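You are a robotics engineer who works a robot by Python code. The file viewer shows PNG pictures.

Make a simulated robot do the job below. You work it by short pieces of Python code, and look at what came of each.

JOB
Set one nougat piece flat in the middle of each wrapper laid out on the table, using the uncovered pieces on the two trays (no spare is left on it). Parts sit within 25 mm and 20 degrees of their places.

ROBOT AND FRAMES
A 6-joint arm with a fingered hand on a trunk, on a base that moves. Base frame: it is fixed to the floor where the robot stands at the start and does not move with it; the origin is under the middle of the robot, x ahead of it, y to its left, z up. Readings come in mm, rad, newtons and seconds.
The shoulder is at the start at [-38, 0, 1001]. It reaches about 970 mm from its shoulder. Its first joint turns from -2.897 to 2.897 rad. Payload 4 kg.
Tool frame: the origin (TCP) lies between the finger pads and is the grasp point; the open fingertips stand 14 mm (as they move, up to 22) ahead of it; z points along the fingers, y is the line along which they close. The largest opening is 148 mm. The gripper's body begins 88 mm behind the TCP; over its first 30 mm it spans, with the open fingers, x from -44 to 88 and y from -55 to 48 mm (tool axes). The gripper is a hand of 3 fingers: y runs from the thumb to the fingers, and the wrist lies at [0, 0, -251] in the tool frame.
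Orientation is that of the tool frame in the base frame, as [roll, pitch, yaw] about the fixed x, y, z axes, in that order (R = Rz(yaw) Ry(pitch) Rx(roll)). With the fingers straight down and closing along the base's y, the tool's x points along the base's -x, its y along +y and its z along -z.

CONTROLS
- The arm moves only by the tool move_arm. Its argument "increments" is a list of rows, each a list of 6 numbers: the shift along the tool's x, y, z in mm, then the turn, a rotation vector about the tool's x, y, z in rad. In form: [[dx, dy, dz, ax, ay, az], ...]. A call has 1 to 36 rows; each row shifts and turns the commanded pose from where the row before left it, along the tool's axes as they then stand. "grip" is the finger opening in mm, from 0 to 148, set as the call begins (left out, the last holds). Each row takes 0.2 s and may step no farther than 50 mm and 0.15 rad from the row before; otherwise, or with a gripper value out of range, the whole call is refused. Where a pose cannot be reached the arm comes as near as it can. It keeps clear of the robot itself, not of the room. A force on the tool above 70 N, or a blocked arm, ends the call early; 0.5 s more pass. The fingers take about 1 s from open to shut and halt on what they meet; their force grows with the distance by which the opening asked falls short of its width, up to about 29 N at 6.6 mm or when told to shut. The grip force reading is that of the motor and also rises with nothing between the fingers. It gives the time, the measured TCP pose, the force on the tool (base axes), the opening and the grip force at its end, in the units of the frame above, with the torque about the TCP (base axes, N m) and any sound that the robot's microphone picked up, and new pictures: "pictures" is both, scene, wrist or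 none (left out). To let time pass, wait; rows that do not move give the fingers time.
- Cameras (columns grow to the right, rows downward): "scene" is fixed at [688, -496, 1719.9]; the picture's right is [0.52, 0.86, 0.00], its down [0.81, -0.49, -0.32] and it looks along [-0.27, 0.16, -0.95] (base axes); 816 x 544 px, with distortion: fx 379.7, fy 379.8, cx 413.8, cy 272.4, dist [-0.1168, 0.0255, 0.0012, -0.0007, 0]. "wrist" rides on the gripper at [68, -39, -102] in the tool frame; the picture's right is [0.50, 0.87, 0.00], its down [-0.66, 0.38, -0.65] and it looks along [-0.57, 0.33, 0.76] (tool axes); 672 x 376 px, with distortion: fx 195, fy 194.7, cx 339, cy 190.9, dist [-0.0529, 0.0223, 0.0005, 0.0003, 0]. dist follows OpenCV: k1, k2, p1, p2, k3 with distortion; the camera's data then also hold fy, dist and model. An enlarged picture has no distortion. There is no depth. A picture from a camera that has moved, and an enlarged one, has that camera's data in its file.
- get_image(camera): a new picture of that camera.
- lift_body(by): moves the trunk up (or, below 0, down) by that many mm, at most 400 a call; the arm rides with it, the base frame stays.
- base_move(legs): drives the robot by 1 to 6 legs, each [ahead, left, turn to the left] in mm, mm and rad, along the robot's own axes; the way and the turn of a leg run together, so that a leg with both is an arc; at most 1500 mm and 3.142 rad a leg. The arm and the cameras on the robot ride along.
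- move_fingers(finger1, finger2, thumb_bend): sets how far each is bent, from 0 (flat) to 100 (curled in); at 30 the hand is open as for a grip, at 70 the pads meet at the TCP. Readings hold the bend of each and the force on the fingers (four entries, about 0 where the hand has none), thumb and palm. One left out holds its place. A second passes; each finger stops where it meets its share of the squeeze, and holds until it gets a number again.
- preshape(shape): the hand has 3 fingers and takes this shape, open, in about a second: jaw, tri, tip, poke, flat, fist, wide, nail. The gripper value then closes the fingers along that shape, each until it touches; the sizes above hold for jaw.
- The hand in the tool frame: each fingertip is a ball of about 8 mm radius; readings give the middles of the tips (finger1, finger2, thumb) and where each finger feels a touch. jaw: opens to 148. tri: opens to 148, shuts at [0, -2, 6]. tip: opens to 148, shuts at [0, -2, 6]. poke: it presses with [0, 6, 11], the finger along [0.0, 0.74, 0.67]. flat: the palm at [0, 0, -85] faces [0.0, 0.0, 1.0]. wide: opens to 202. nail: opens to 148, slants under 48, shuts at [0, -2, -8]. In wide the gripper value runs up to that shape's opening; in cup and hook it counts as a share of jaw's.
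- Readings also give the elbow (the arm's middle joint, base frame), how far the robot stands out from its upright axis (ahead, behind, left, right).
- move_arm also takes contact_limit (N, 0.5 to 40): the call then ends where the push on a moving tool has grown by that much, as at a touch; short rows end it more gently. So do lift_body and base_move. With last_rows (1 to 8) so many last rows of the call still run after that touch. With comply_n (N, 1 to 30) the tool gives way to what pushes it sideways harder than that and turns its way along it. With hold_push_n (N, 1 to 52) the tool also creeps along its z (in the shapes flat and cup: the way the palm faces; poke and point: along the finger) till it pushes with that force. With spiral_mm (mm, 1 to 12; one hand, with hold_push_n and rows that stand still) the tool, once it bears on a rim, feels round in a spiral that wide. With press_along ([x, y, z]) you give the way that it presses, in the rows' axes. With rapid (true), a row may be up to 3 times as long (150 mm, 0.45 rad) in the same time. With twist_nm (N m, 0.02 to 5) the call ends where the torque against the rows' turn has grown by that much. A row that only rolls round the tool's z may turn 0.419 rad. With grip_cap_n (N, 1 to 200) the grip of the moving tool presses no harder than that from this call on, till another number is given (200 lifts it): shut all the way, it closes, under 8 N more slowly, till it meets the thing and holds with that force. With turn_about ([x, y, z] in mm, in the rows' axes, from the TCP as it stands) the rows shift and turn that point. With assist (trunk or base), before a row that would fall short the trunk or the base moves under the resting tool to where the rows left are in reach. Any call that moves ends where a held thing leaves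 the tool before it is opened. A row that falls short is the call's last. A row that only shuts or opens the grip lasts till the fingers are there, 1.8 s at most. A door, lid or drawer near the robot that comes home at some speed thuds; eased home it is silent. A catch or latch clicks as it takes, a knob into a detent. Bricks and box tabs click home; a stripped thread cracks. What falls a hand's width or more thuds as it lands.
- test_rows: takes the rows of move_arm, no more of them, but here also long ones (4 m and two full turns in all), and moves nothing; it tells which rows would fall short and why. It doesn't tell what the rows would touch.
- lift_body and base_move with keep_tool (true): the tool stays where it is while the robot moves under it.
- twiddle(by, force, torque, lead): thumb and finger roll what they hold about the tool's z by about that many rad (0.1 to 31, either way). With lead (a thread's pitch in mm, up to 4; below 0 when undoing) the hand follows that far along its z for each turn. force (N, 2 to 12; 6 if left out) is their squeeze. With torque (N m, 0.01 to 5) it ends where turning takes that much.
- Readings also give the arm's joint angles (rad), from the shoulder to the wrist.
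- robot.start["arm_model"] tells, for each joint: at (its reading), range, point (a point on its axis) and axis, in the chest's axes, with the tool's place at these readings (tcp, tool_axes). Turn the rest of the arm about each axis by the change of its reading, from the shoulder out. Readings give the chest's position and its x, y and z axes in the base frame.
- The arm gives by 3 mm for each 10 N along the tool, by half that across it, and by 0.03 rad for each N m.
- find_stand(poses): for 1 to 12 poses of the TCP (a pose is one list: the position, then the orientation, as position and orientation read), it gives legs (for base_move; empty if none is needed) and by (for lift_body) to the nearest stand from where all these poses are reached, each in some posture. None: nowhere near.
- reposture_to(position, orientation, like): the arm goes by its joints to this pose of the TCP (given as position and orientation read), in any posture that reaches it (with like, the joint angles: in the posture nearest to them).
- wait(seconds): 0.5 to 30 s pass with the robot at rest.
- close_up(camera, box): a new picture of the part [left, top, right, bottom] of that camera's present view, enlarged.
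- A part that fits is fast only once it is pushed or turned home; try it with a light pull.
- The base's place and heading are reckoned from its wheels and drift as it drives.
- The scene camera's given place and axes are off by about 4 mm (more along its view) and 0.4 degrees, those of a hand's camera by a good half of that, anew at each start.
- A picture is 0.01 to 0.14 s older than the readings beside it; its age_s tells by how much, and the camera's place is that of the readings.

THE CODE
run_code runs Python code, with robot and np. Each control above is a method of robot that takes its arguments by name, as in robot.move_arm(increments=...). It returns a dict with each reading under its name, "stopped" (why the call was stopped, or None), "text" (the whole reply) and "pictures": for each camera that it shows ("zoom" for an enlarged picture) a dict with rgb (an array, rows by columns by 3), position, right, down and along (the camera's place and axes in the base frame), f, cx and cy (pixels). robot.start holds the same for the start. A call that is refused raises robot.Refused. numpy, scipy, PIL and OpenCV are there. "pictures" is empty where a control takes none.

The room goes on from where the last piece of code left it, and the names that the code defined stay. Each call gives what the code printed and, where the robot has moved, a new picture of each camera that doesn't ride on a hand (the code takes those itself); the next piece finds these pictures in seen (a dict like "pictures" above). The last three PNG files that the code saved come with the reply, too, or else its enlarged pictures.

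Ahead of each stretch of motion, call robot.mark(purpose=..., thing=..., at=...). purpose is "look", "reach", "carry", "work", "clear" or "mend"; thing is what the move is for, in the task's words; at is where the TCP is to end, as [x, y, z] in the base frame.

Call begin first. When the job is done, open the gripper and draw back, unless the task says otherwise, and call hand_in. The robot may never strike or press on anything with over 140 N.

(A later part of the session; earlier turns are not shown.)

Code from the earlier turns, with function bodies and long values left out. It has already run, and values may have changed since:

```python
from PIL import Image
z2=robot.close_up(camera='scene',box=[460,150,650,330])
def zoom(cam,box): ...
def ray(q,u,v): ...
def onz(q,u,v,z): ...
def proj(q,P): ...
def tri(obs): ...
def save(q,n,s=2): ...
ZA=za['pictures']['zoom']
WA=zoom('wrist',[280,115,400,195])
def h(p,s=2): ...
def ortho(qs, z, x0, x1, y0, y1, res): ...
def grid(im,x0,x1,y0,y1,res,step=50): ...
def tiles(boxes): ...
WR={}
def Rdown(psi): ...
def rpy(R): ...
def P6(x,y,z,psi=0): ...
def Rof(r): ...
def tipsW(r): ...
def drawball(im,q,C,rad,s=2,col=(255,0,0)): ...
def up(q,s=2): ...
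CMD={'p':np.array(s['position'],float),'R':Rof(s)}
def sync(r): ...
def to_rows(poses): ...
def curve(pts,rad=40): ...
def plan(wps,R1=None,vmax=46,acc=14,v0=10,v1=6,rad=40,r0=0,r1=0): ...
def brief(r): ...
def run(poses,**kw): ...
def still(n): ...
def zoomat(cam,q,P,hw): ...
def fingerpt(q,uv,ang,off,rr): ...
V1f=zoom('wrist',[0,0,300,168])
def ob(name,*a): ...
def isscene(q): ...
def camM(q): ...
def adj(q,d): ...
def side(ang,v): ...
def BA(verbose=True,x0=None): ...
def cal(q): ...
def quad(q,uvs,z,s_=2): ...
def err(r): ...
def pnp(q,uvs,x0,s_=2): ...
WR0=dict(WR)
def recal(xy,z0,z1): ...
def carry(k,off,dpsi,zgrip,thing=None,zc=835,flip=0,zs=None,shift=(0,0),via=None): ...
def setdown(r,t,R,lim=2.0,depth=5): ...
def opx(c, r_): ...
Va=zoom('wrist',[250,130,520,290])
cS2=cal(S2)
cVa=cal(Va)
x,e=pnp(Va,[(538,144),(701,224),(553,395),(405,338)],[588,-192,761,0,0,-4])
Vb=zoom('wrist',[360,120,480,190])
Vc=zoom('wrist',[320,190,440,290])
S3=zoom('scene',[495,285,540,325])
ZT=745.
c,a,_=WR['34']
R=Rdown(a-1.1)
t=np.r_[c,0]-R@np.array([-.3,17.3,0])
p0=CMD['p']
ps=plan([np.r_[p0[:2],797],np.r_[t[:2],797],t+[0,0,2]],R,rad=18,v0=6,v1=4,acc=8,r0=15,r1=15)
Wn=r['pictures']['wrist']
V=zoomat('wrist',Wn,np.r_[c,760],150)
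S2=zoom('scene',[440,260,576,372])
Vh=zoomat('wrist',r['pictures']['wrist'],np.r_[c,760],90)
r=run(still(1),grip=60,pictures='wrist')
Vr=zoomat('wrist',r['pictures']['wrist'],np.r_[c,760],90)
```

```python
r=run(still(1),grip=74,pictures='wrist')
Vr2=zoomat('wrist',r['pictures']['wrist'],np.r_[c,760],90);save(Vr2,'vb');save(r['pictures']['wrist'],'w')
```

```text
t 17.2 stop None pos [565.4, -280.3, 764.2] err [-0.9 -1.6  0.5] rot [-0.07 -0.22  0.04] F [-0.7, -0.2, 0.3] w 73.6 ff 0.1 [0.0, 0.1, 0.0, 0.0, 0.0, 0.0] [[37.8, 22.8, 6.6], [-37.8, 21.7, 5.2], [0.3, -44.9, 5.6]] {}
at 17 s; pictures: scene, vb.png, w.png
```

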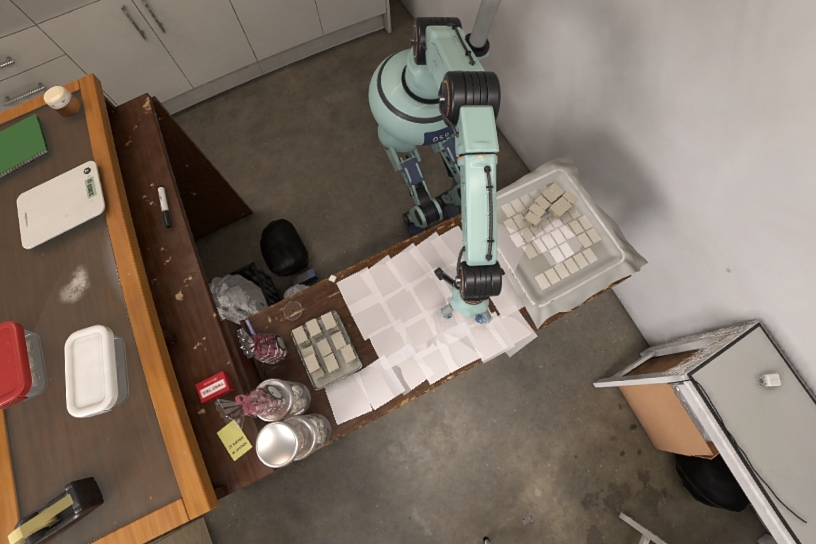

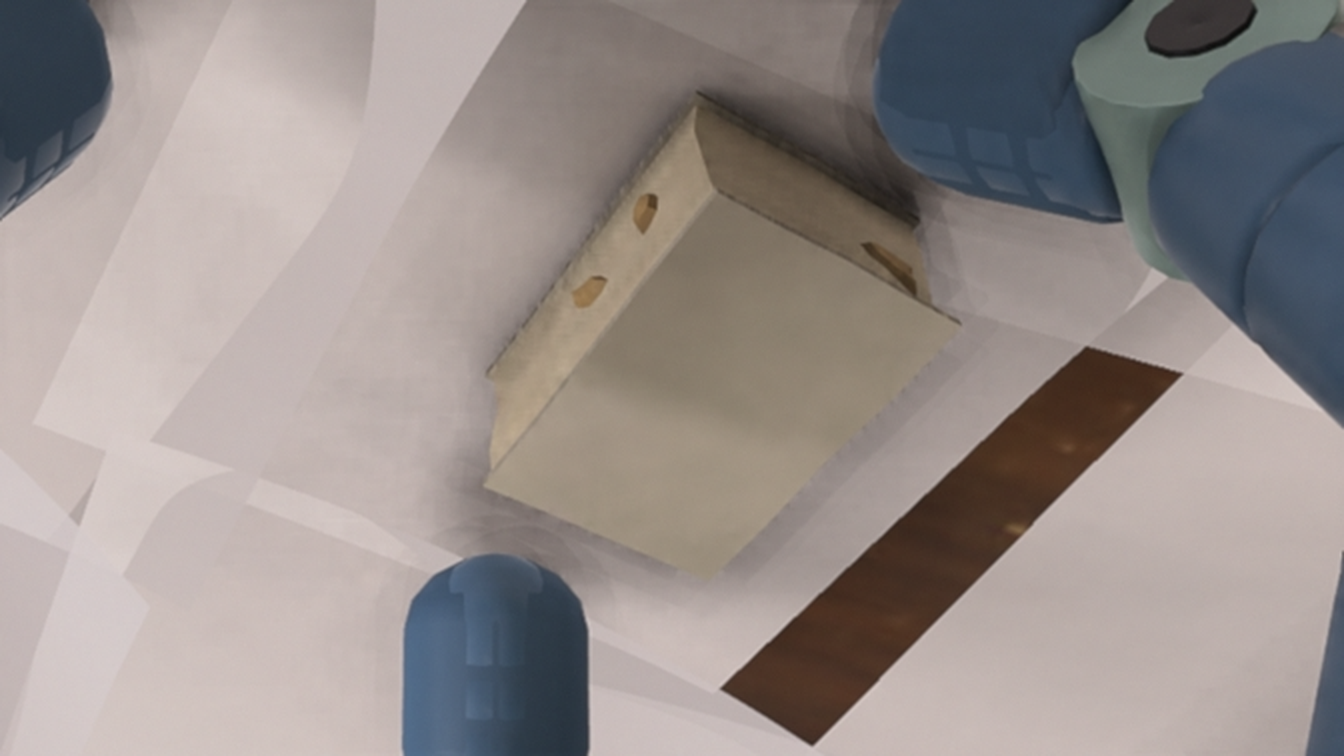

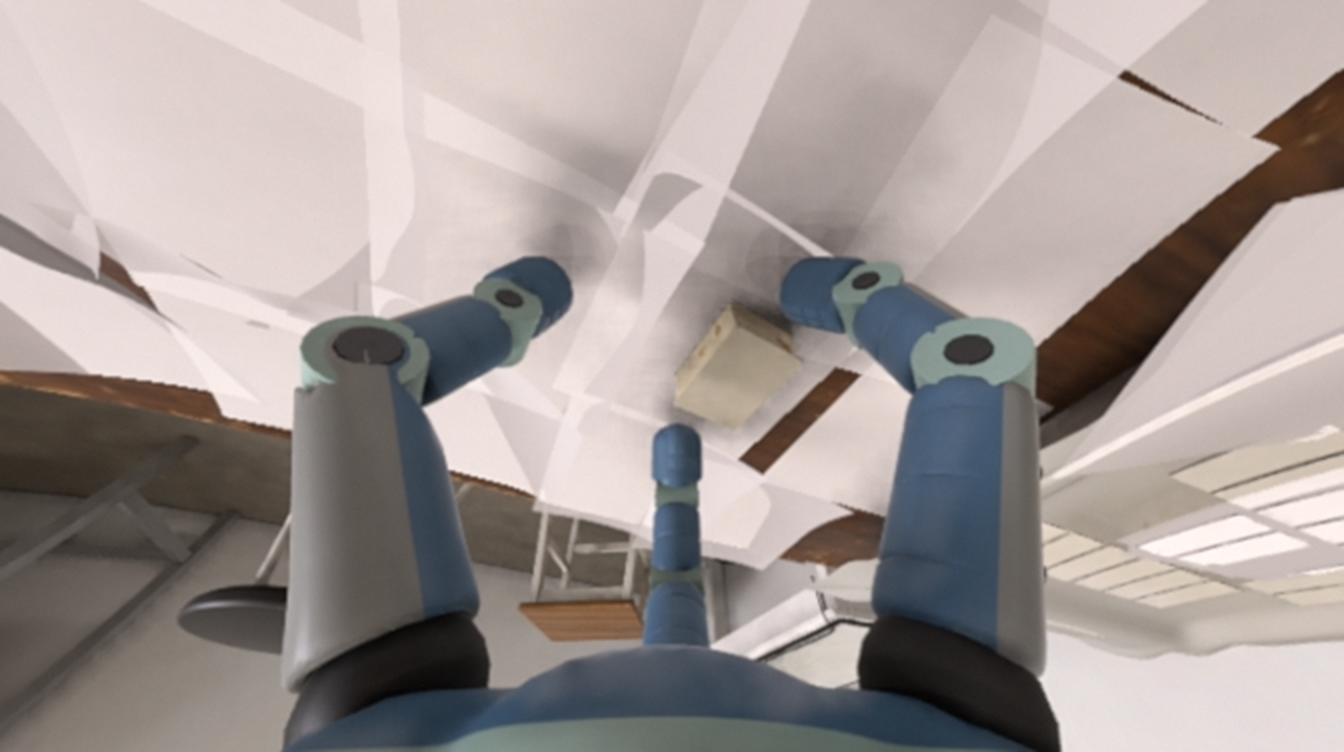

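```python
for q,uv in ((Vh,[(637,168),(905,295),(667,570),(425,485)]),(Vr,[(712,217),(974,344),(729,614),(491,523)]),(Vr2,[(717,190),(961,323),(711,582),(485,484)])):
    x,e=pnp(q,uv,[570,-260,763,0,0,-7]);print(x,e)
BP={}
for n,uv in {'B1':[(398,785),(463,684),(630,778),(559,884)],'B2':[(453,658),(523,566),(684,672),(612,766)],'B3':[(513,543),(590,456),(740,568),(665,656)],
 'B4':[(589,436),(678,357),(819,479),(733,557)],'B5':[(689,328),(783,259),(908,386),(815,458)],'B6':[(783,257),(876,185),(1004,311),(909,385)],
 'B7':[(790,522),(879,441),(1014,562),(925,646)],'B8':[(884,443),(968,366),(1108,484),(1019,566)],'B9':[(971,360),(1053,281),(1193,398),(1108,479)]}.items():
    print(n,quad(ZA,uv,784.3))
for n,uv in {'B1':[(226,194),(365,210),(362,382),(233,370)],'B2':[(380,186),(518,208),(496,380),(367,362)],'B3':[(537,186),(669,214),(627,383),(501,358)],
 'B4':[(690,208),(820,249),(752,410),(634,372)],'B5':[(859,245),(978,295),(888,444),(774,400)],'B6':[(987,294),(1099,341),(1003,484),(895,440)],
 'B7':[(700,398),(818,438),(757,577),(646,548)],'B8':[(822,442),(934,477),(866,611),(757,580)],'B9':[(942,475),(1053,507),(985,637),(877,604)]}.items():
    BP[n]=quad(WA,uv,784.3);print(n,BP[n])
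extB=(340,580,-130,240,0.25)
o=ortho([cal(ZA),cal(z2['pictures']['zoom'])][1:],784.3,*extB)
Image.fromarray(grid(o,*extB,step=20)).save('o1.png')
# rim height
print('rim corner',tri([(cS2,*h((1060,420))),(cal(V1f),*h((590,680)))]))
```

```text
[ 569.7 -262.9  763.8   -1.2   -1.8   -6.9] 0.6
[ 571.1 -255.4  765.5    1.    -2.3   -6.8] 0.4
[ 5.716e+02 -2.554e+02  7.607e+02  7.000e-01 -2.100e+00 -9.500e+00] 0.4
B1 (array([472.2,  -7.5, 784.3]), np.float64(24.4), np.float64(39.1), np.float64(28.9))
B2 (array([456.2,  18.7, 784.3]), np.float64(20.5), np.float64(40.1), np.float64(27.6))
B3 (array([441.9,  44.9, 784.3]), np.float64(17.0), np.float64(39.7), np.float64(27.6))
B4 (array([431.5,  73.3, 784.3]), np.float64(11.8), np.float64(40.1), np.float64(28.0))
B5 (array([422.6, 105.2, 784.3]), np.float64(6.2), np.float64(39.2), np.float64(28.0))
B6 (array([418.8, 133.7, 784.3]), np.float64(6.7), np.float64(39.3), np.float64(28.8))
B7 (array([469.5,  96.8, 784.3]), np.float64(10.5), np.float64(38.5), np.float64(28.9))
B8 (array([464.9, 125.2, 784.3]), np.float64(10.9), np.float64(38.8), np.float64(28.3))
B9 (array([458.2, 153.9, 784.3]), np.float64(11.6), np.float64(38.7), np.float64(28.2))
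B1 (array([472.2,  -6.7, 784.3]), np.float64(23.2), np.float64(40.2), np.float64(27.8))
B2 (array([456.2,  18.8, 784.3]), np.float64(20.4), np.float64(40.3), np.float64(27.9))
B3 (array([441.5,  44.8, 784.3]), np.float64(16.9), np.float64(40.1), np.float64(27.4))
B4 (array([431.6,  73.1, 784.3]), np.float64(11.6), np.float64(39.8), np.float64(27.9))
B5 (array([422.8, 105.4, 784.3]), np.float64(6.4), np.float64(39.8), np.float64(28.1))
B6 (array([418.4, 134.3, 784.3]), np.float64(5.8), np.float64(39.4), np.float64(27.7))
B7 (array([469.6,  97.8, 784.3]), np.float64(12.0), np.float64(40.9), np.float64(27.8))
B8 (array([465.1, 126. , 784.3]), np.float64(11.1), np.float64(40.1), np.float64(27.7))
B9 (array([457.7, 154.6, 784.3]), np.float64(12.1), np.float64(38.8), np.float64(28.2))
rim corner (array([ 652.72503192, -121.62275325,  774.57191012]), [np.float64(2.4652015926331017), np.float64(2.465201592633086)])
at 17 s; pictures: o1.png
```

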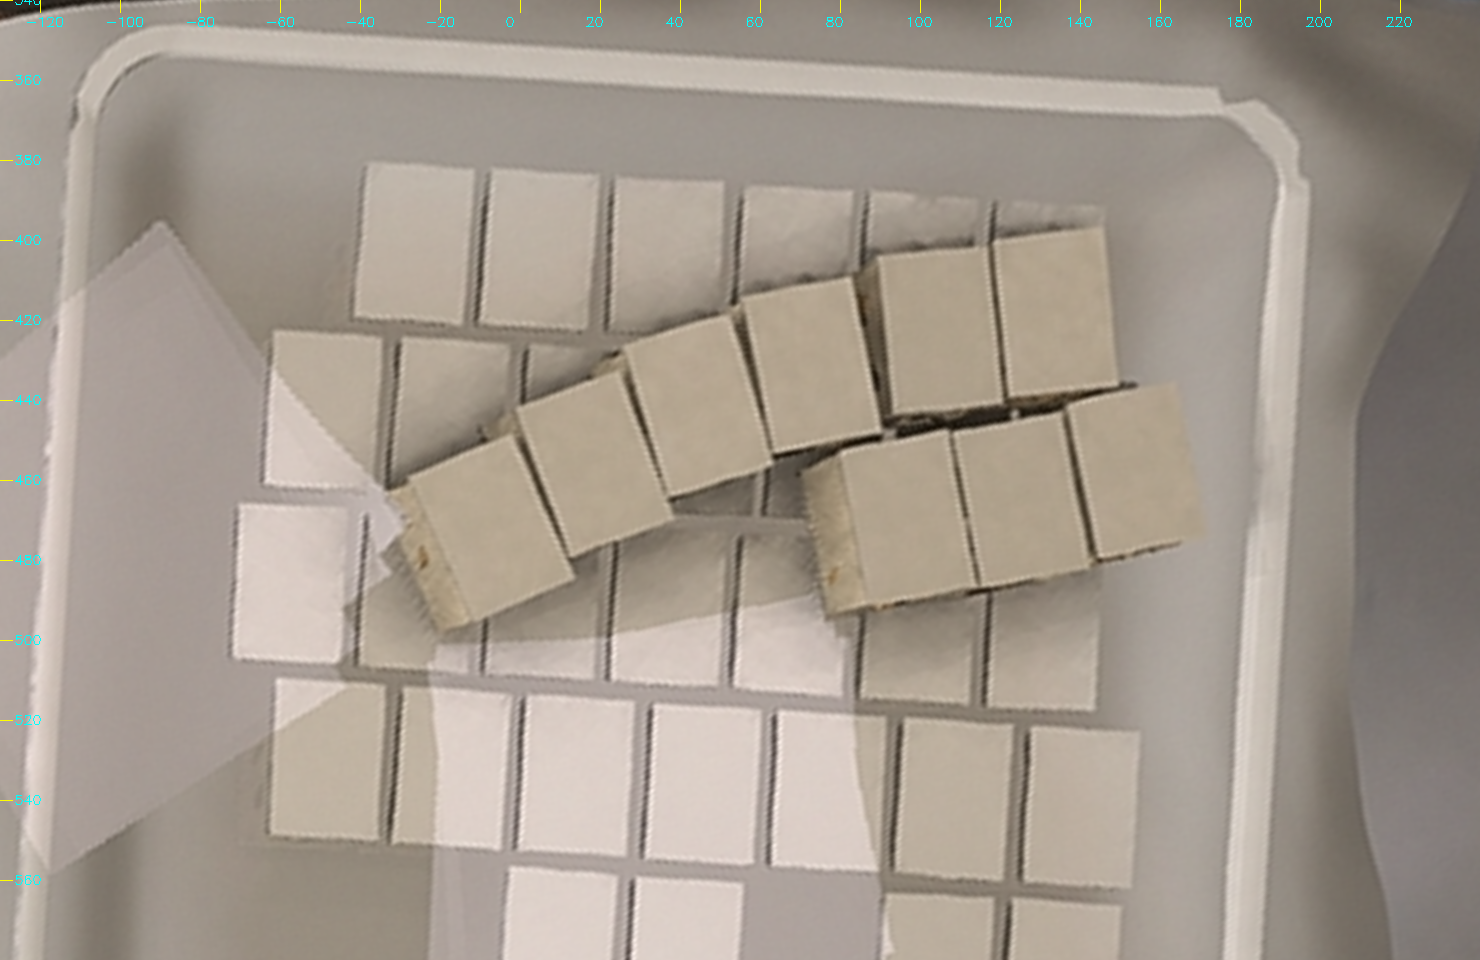

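```python
cS2=cal(S2)
for n,uv in (('FL',(748,555)),('left',(625,350)),('near',(745,147)),('near2',(775,132)),('far',(903,476)),('far2',(962,442))): print(n,onz(cS2,*h(uv),748).round(1))
print(WR['35'])
p0=CMD['p'].copy()
r=run(plan([p0+[0,0,12],p0+[2,8,30]],v0=8,v1=15,rad=10))
robot.mark(purpose='mend',thing='wrapper that slid',at=[590.,-168.,760.])
R=Rdown(15)
r=run(plan([np.array([590,-168,800.]),np.array([590,-168,778.])],R,rad=20,r1=8),grip=16,pictures='wrist')
Wn=r['pictures']['wrist'];V=zoomat('wrist',Wn,[590,-170,750],170);save(V,'v')
S2=zoom('scene',[440,260,576,372]);save(S2,'s')
```

```text
FL [ 639.3 -204.9  748. ]
left [ 573.8 -200.9  748. ]
near [ 542.  -137.6  748. ]
near2 [ 542.7 -127.7  748. ]
far [ 643.2 -155.4  748. ]
far2 [ 643.7 -135.6  748. ]
(array([ 588.82755868, -194.33994904]), np.float64(-4.590860809271007), array([[ 534.967931  , -236.60063078],
       [ 542.01380979, -144.43825661],
       [ 642.84970573, -151.66337181],
       [ 635.47878819, -244.65753695]]))
t 18.0 stop None pos [568.1, -269.5, 795.0] err [-0.2  1.2  1.3] rot [-0.07 -0.22  0.04] F [0.2, 0.3, 0.0] w 73.8 ff 0.1 [0.0, 0.0, 0.0, 0.1, 0.0, 0.0] [[39.1, 23.7, 6.1], [-37.8, 21.7, 5.2], [0.3, -44.9, 5.6]] {}
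t 19.5 stop None pos [589.1, -167.3, 777.5] err [-0.9  0.7 -0.5] rot [-0.03  0.23  0.22] F [0.0, -0.8, 0.0] w 16.5 ff 0.0 [0.0, 0.0, 0.0, 0.0, 0.0, 0.0] [[14.2, 7.7, 6.0], [-14.4, 8.6, 5.7], [-0.1, -16.5, 5.8]] {}
at 19 s; pictures: scene, v.png, s.png
```

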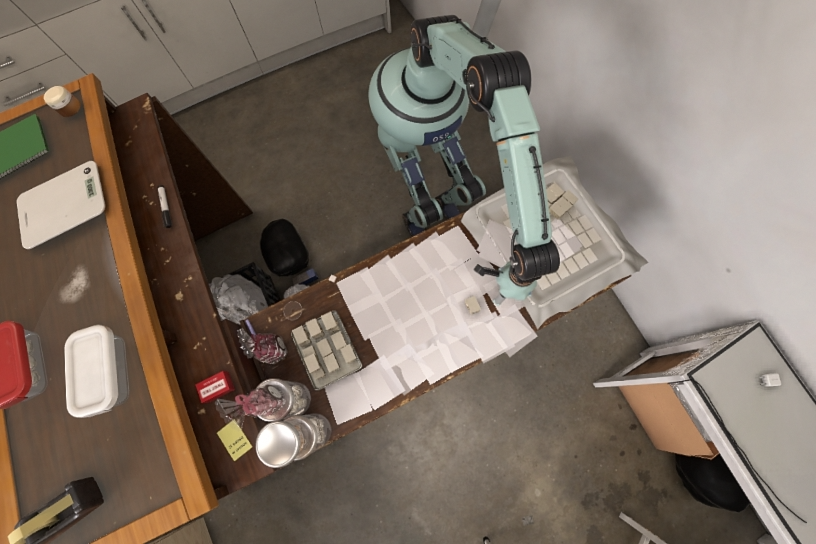

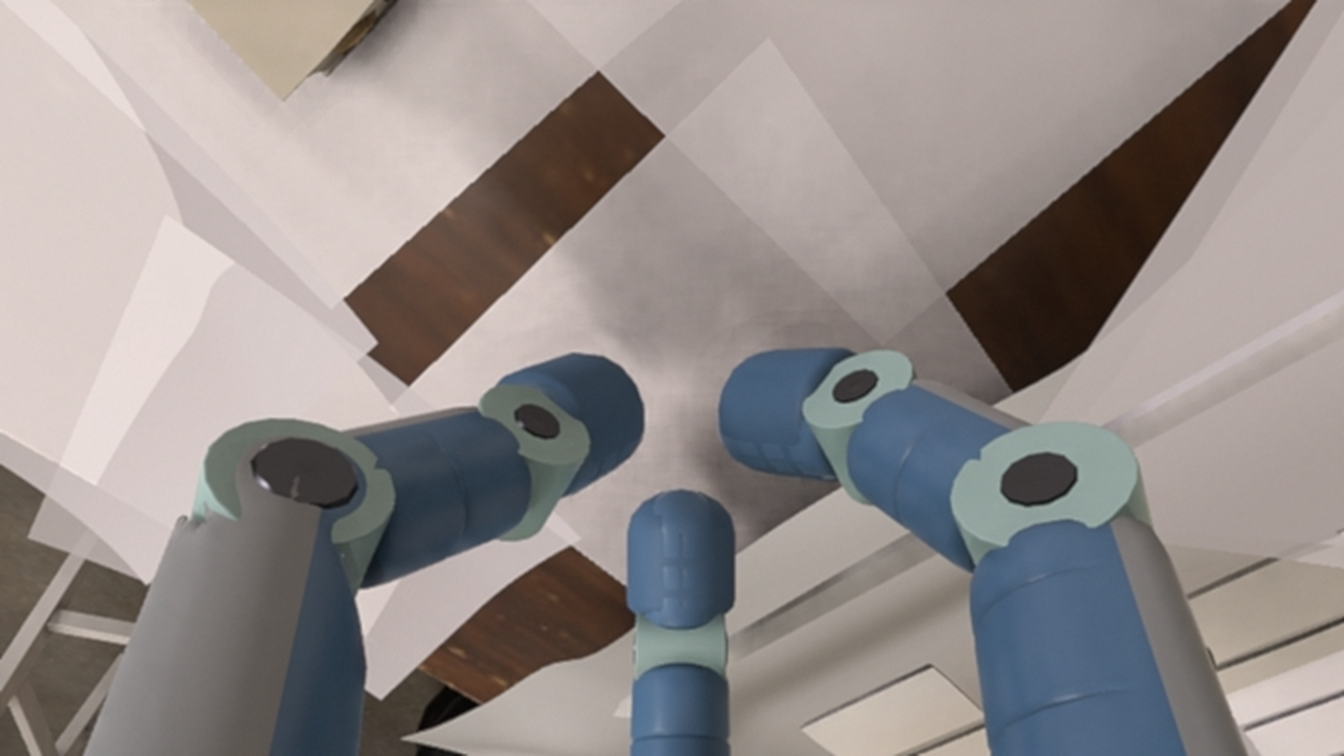

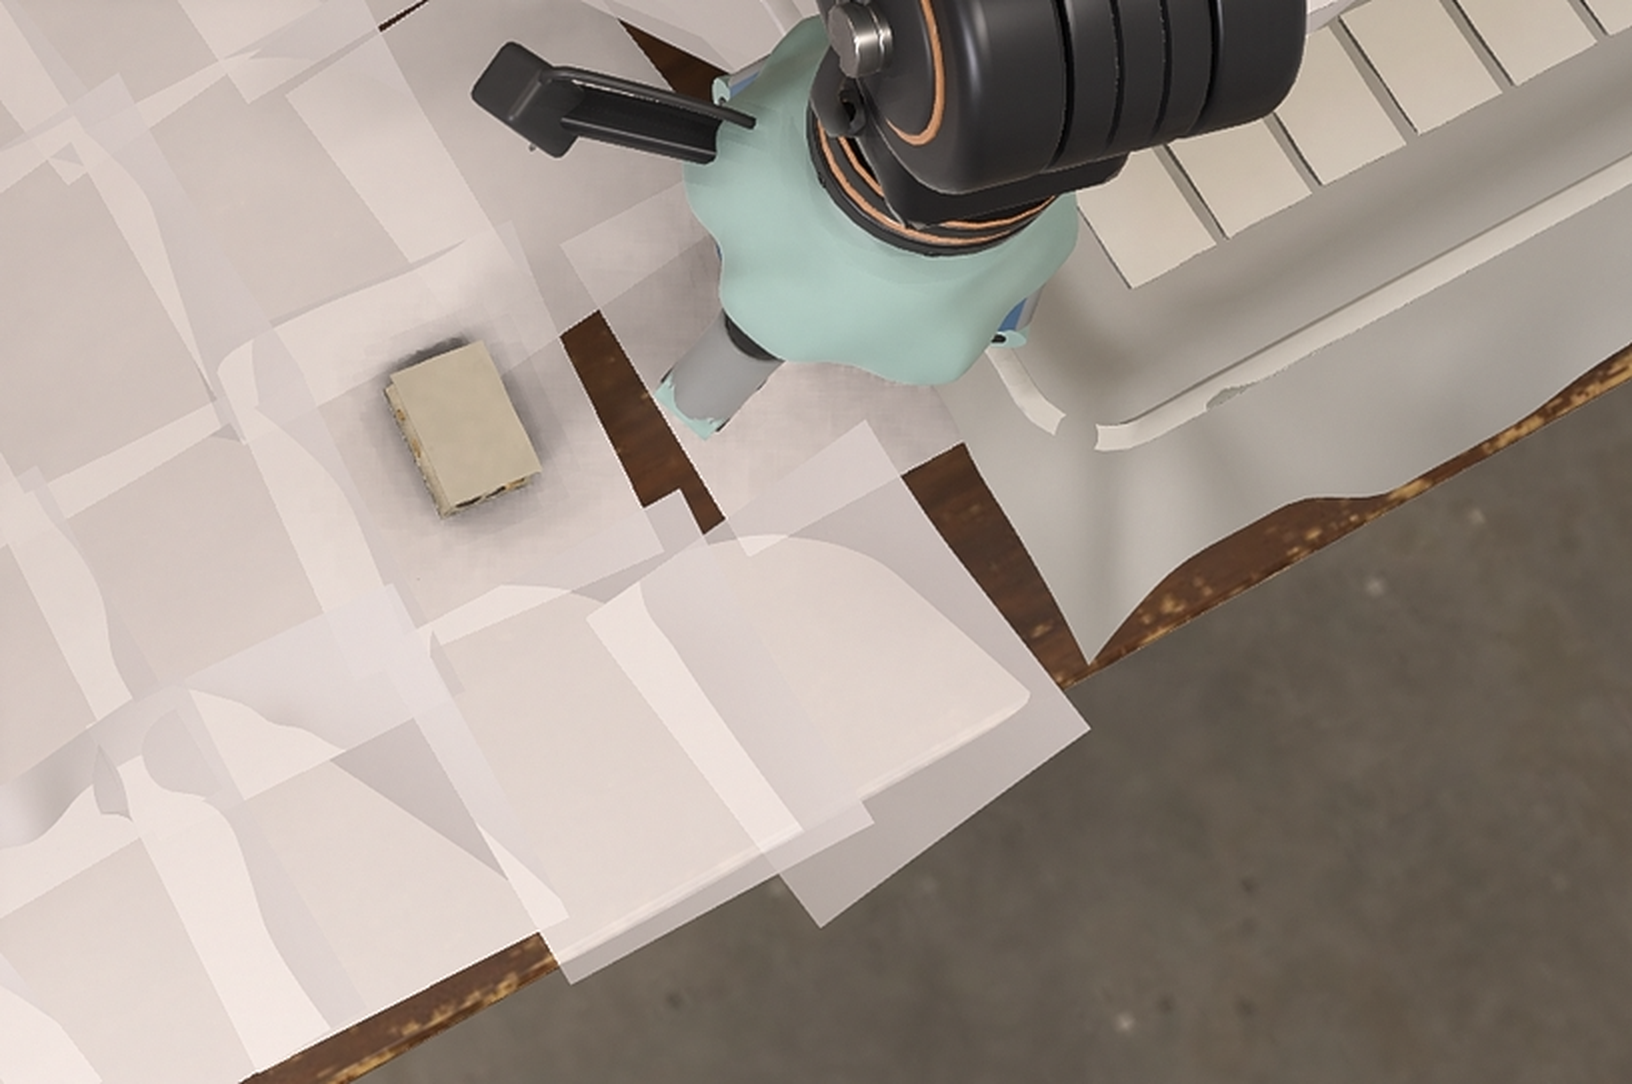

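```python
p0=CMD['p'].copy()
r=run([(np.r_[p0[:2],z],CMD['R']) for z in (773,768,765,763.5,762,760.8,759.6,758.4,757.2)],contact_limit=1.3,pictures='wrist')
Wn=r['pictures']['wrist'];V=zoomat('wrist',Wn,[590,-170,750],170);save(V,'v')
S2=zoom('scene',[440,260,576,372]);save(S2,'s')
```

```text
t 21.5 stop None pos [590.3, -167.9, 758.4] err [0.3 0.1 1.2] rot [-0.03  0.23  0.22] F [0.3, 0.8, -0.3] w 15.5 ff 0.0 [0.1, 0.0, 0.1, 0.0, 0.0, 0.0] [[14.2, 7.7, 6.0], [-13.1, 8.1, 6.4], [-0.1, -16.5, 5.8]] {}
at 22 s; pictures: scene, v.png, s.png
```

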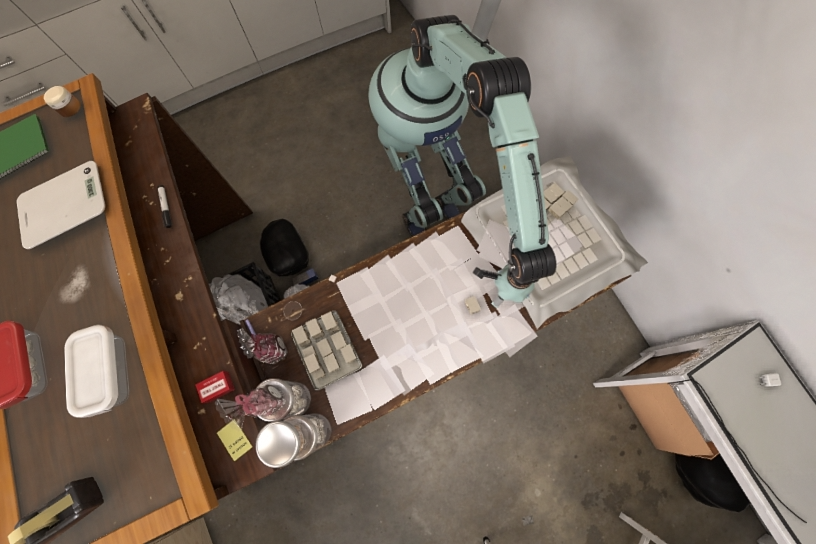

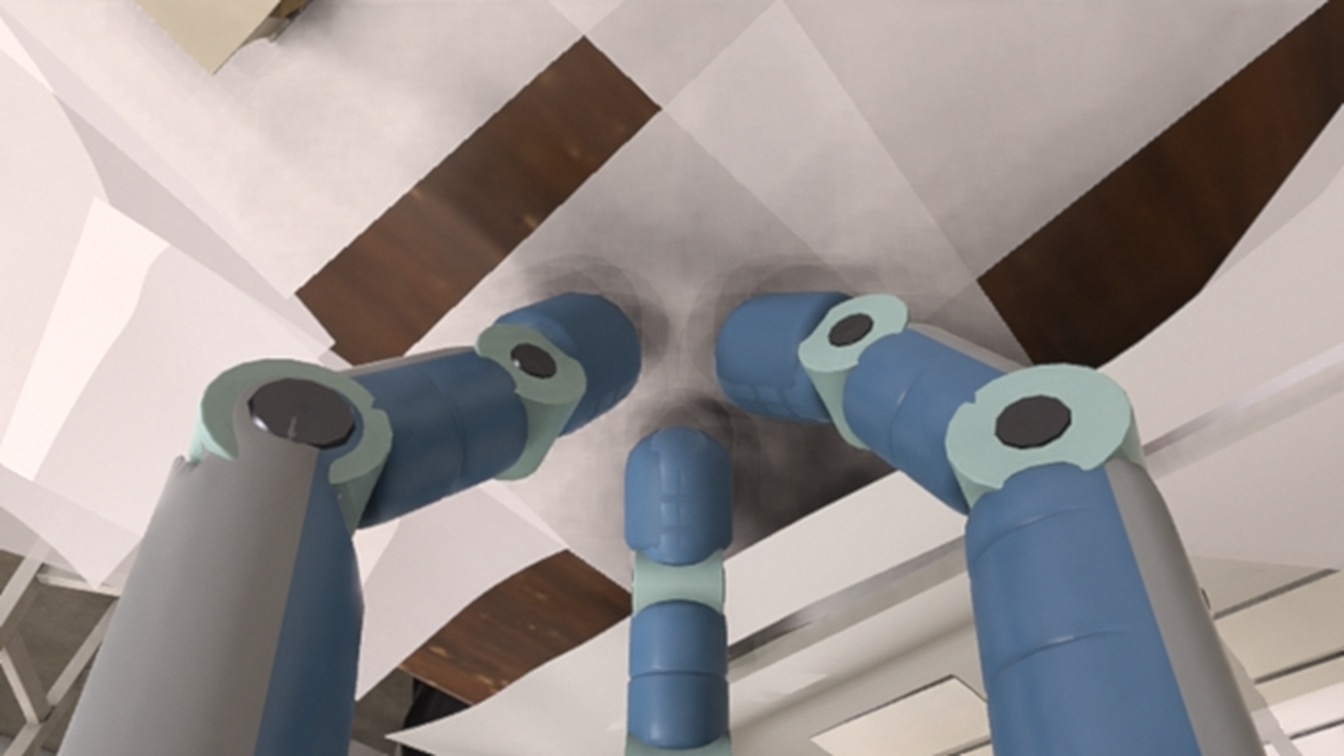

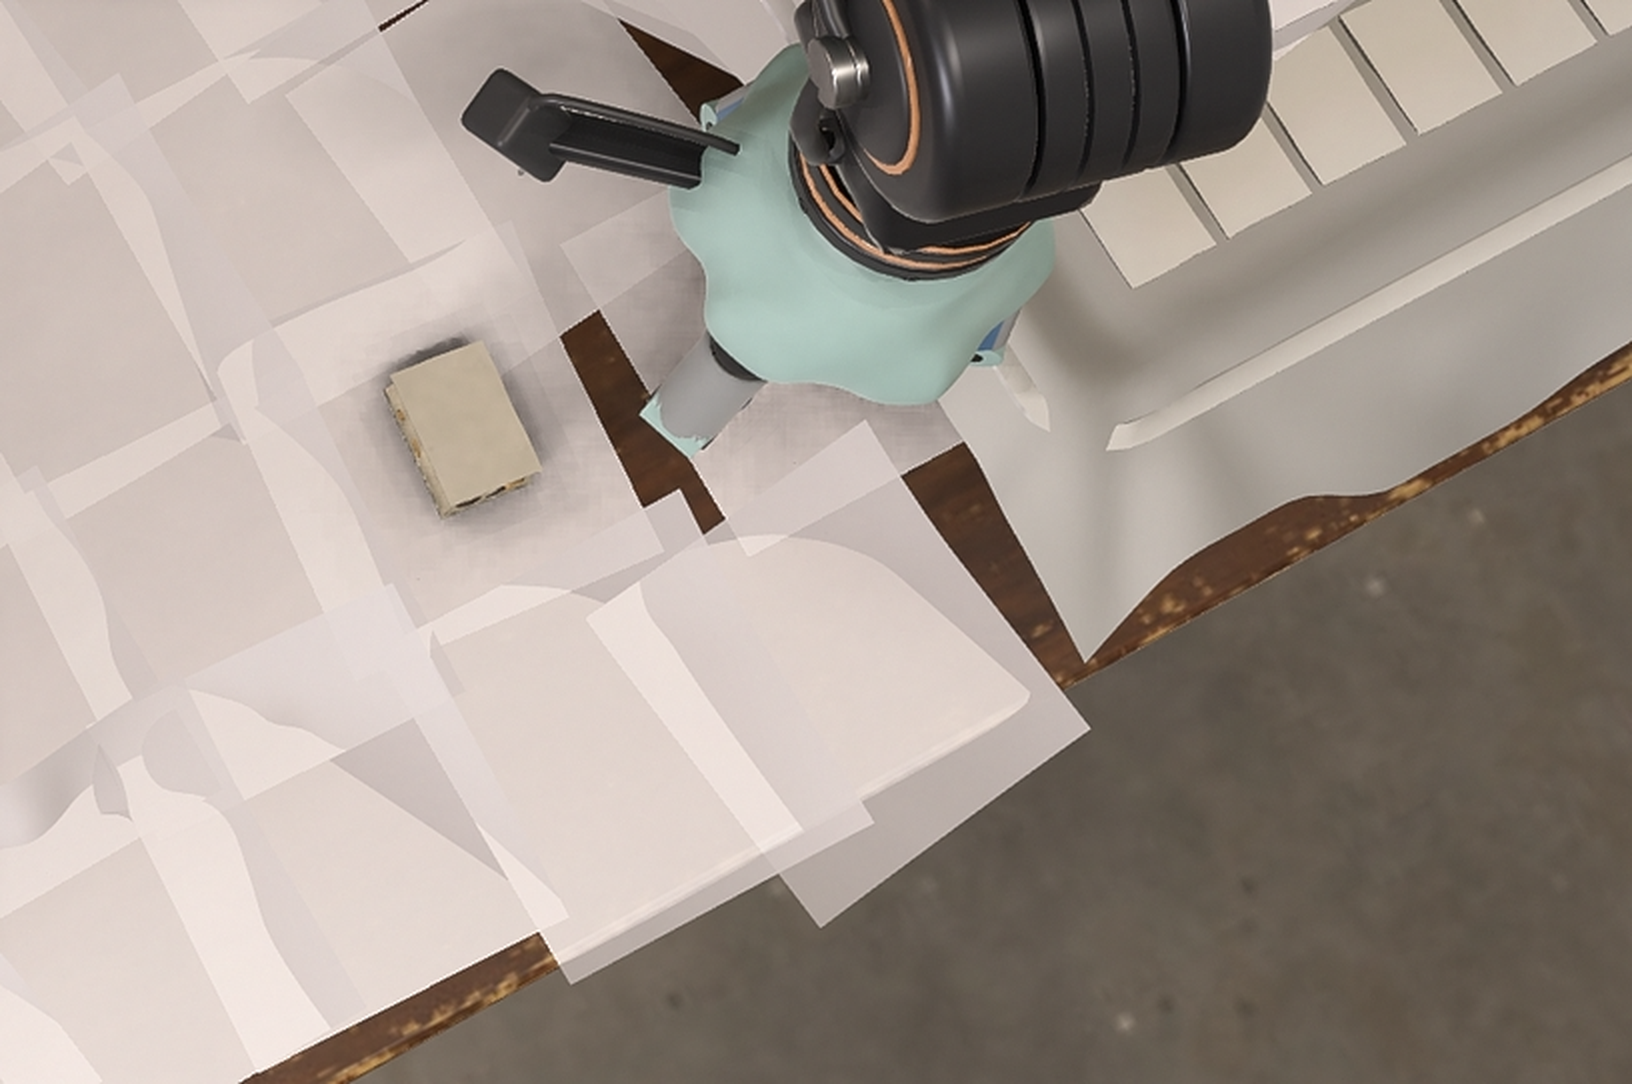

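```python
p0=CMD['p'].copy()
r=run([(p0-[0,0,d],CMD['R']) for d in (1,2)],pictures='wrist')
Wn=r['pictures']['wrist'];V=zoomat('wrist',Wn,[590,-170,750],170);save(V,'v')
S2=zoom('scene',[440,260,576,372]);save(S2,'s')
```

```text
t 22.4 stop None pos [589.5, -166.5, 755.2] err [-0.5  1.5  0. ] rot [-0.01  0.17  0.22] F [0.0, 0.3, 1.8] w 15.5 ff 0.1 [0.0, 0.0, 0.1, 0.0, 0.1, 0.1] [[14.2, 7.7, 6.0], [-13.1, 8.1, 6.4], [-0.1, -16.5, 5.8]] {}
at 22 s; pictures: scene, v.png, s.png
```

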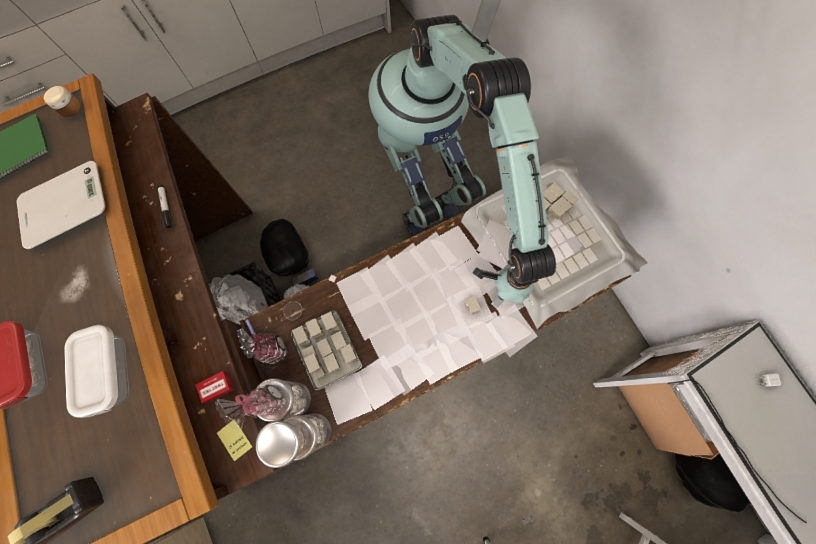

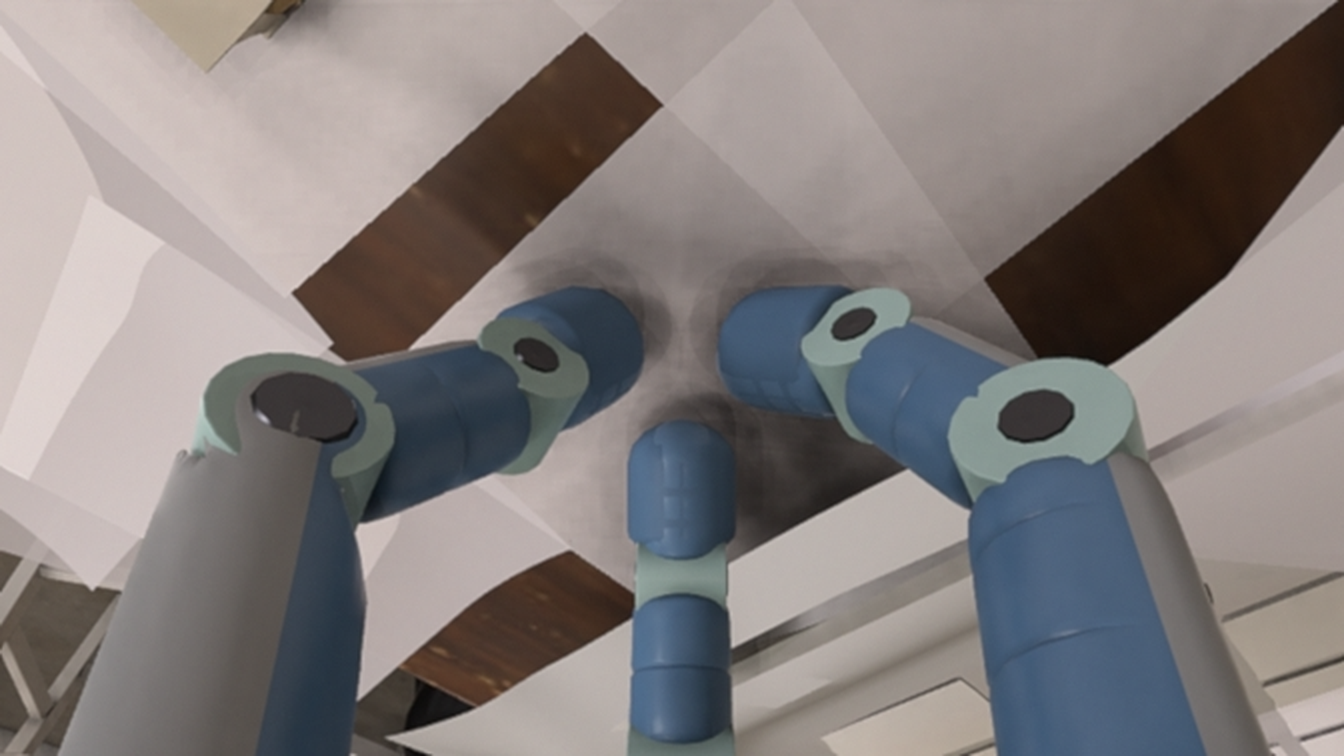

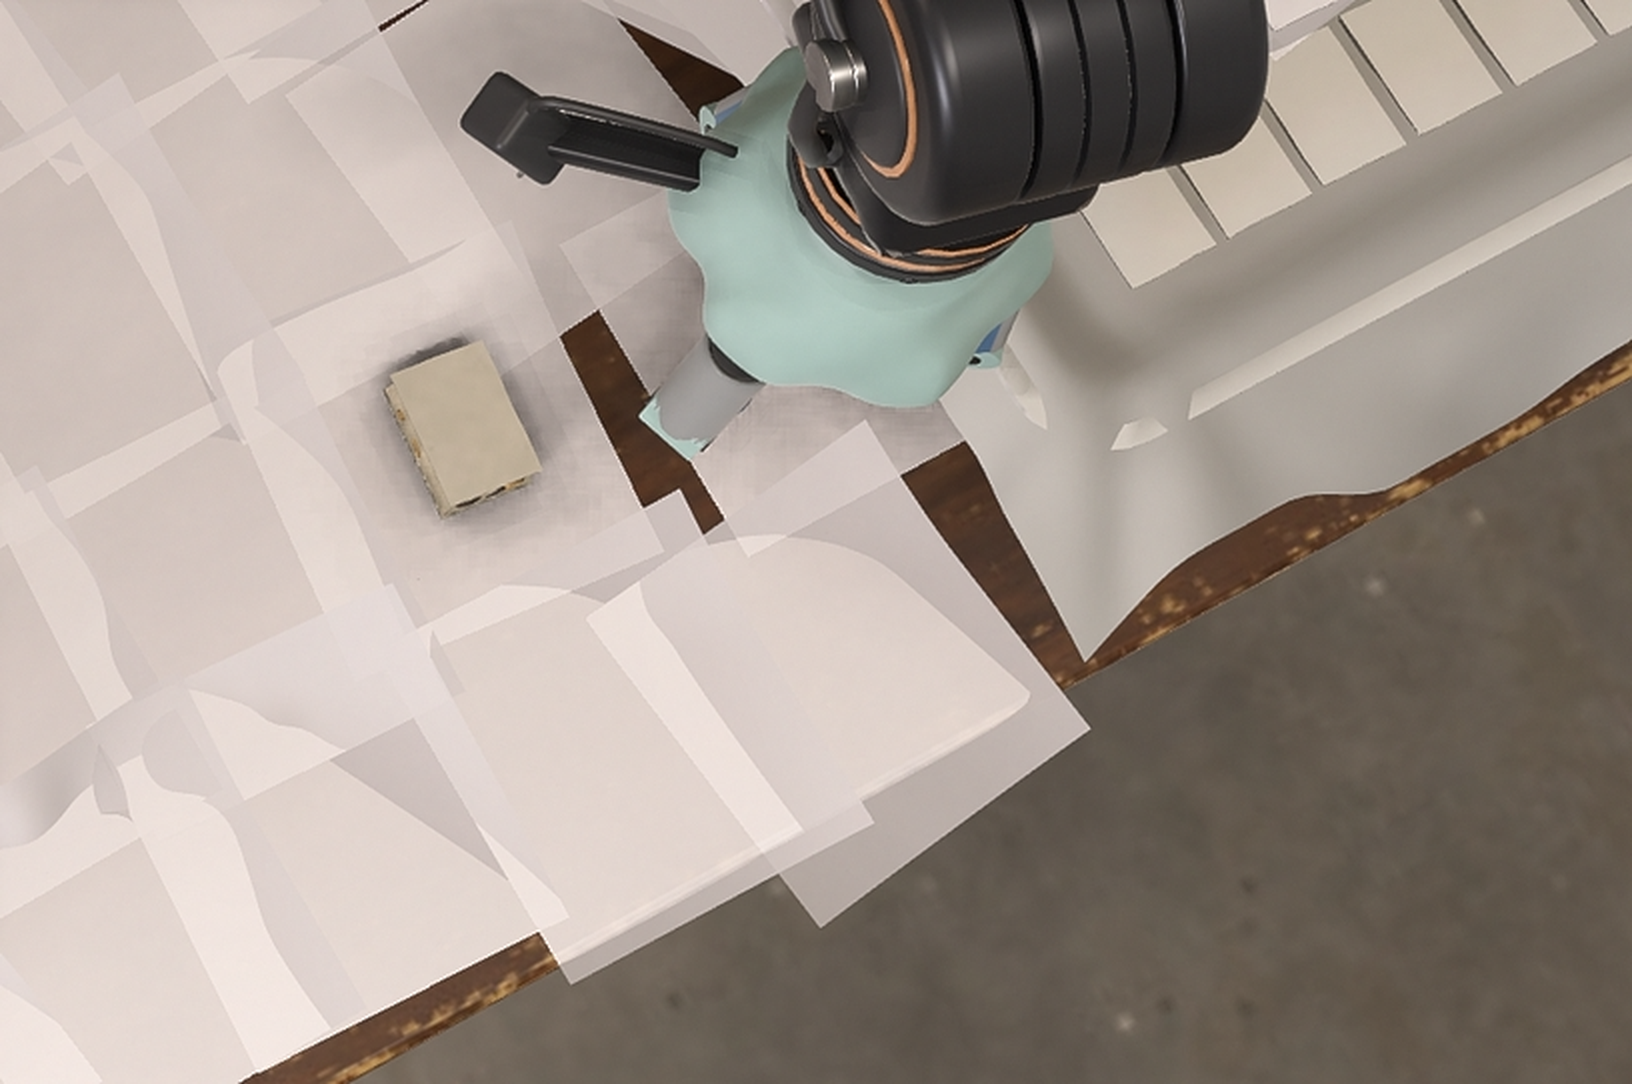

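```python
p0=CMD['p'].copy()
r=run([(p0+np.array([-.1,-1,0])*d,CMD['R']) for d in (2,5,8.5,12,15)],hold_push_n=1.8,pictures='wrist');print(r['text'][-400:])
Wn=r['pictures']['wrist'];V=zoomat('wrist',Wn,[590,-180,750],170);save(V,'v')
S2=zoom('scene',[440,260,576,372]);save(S2,'s')
```

```text
t 23.7 stop None pos [586.9, -181.9, 755.6] err [-1.6  1.1  0.4] rot [0.04 0.19 0.22] F [-0.6, -0.2, -0.1] w 16.0 ff 0.0 [0.0, 0.1, 0.1, 0.1, 0.1, 0.0] [[14.2, 7.7, 6.0], [-14.2, 7.5, 5.8], [-0.1, -16.5, 5.8]] {}
6.5, 5.8]]
joint angles: [0.29, 0.841, 0.0, 1.112, 0.066, 1.004, -2.157]
elbow: [290.2, -83.9, 1158.4]
joints allow a turn about the tool's z of: [5.061, -0.873]
trunk travel left (down, up): [-150.0, 167.0]
robot x, y, heading: [2.1, 0.5, -0.001]
stands out: [642.0, 316.0, 356.0, 262.0]
chest position: [-66.5, 0.2, 1006.9]
chest axes: [[0.9806, 0.0, -0.196], [0.0, 1.0, 0.0], [0.196, 0.0, 0.9806]]
at 24 s; pictures: scene, v.png, s.png
```

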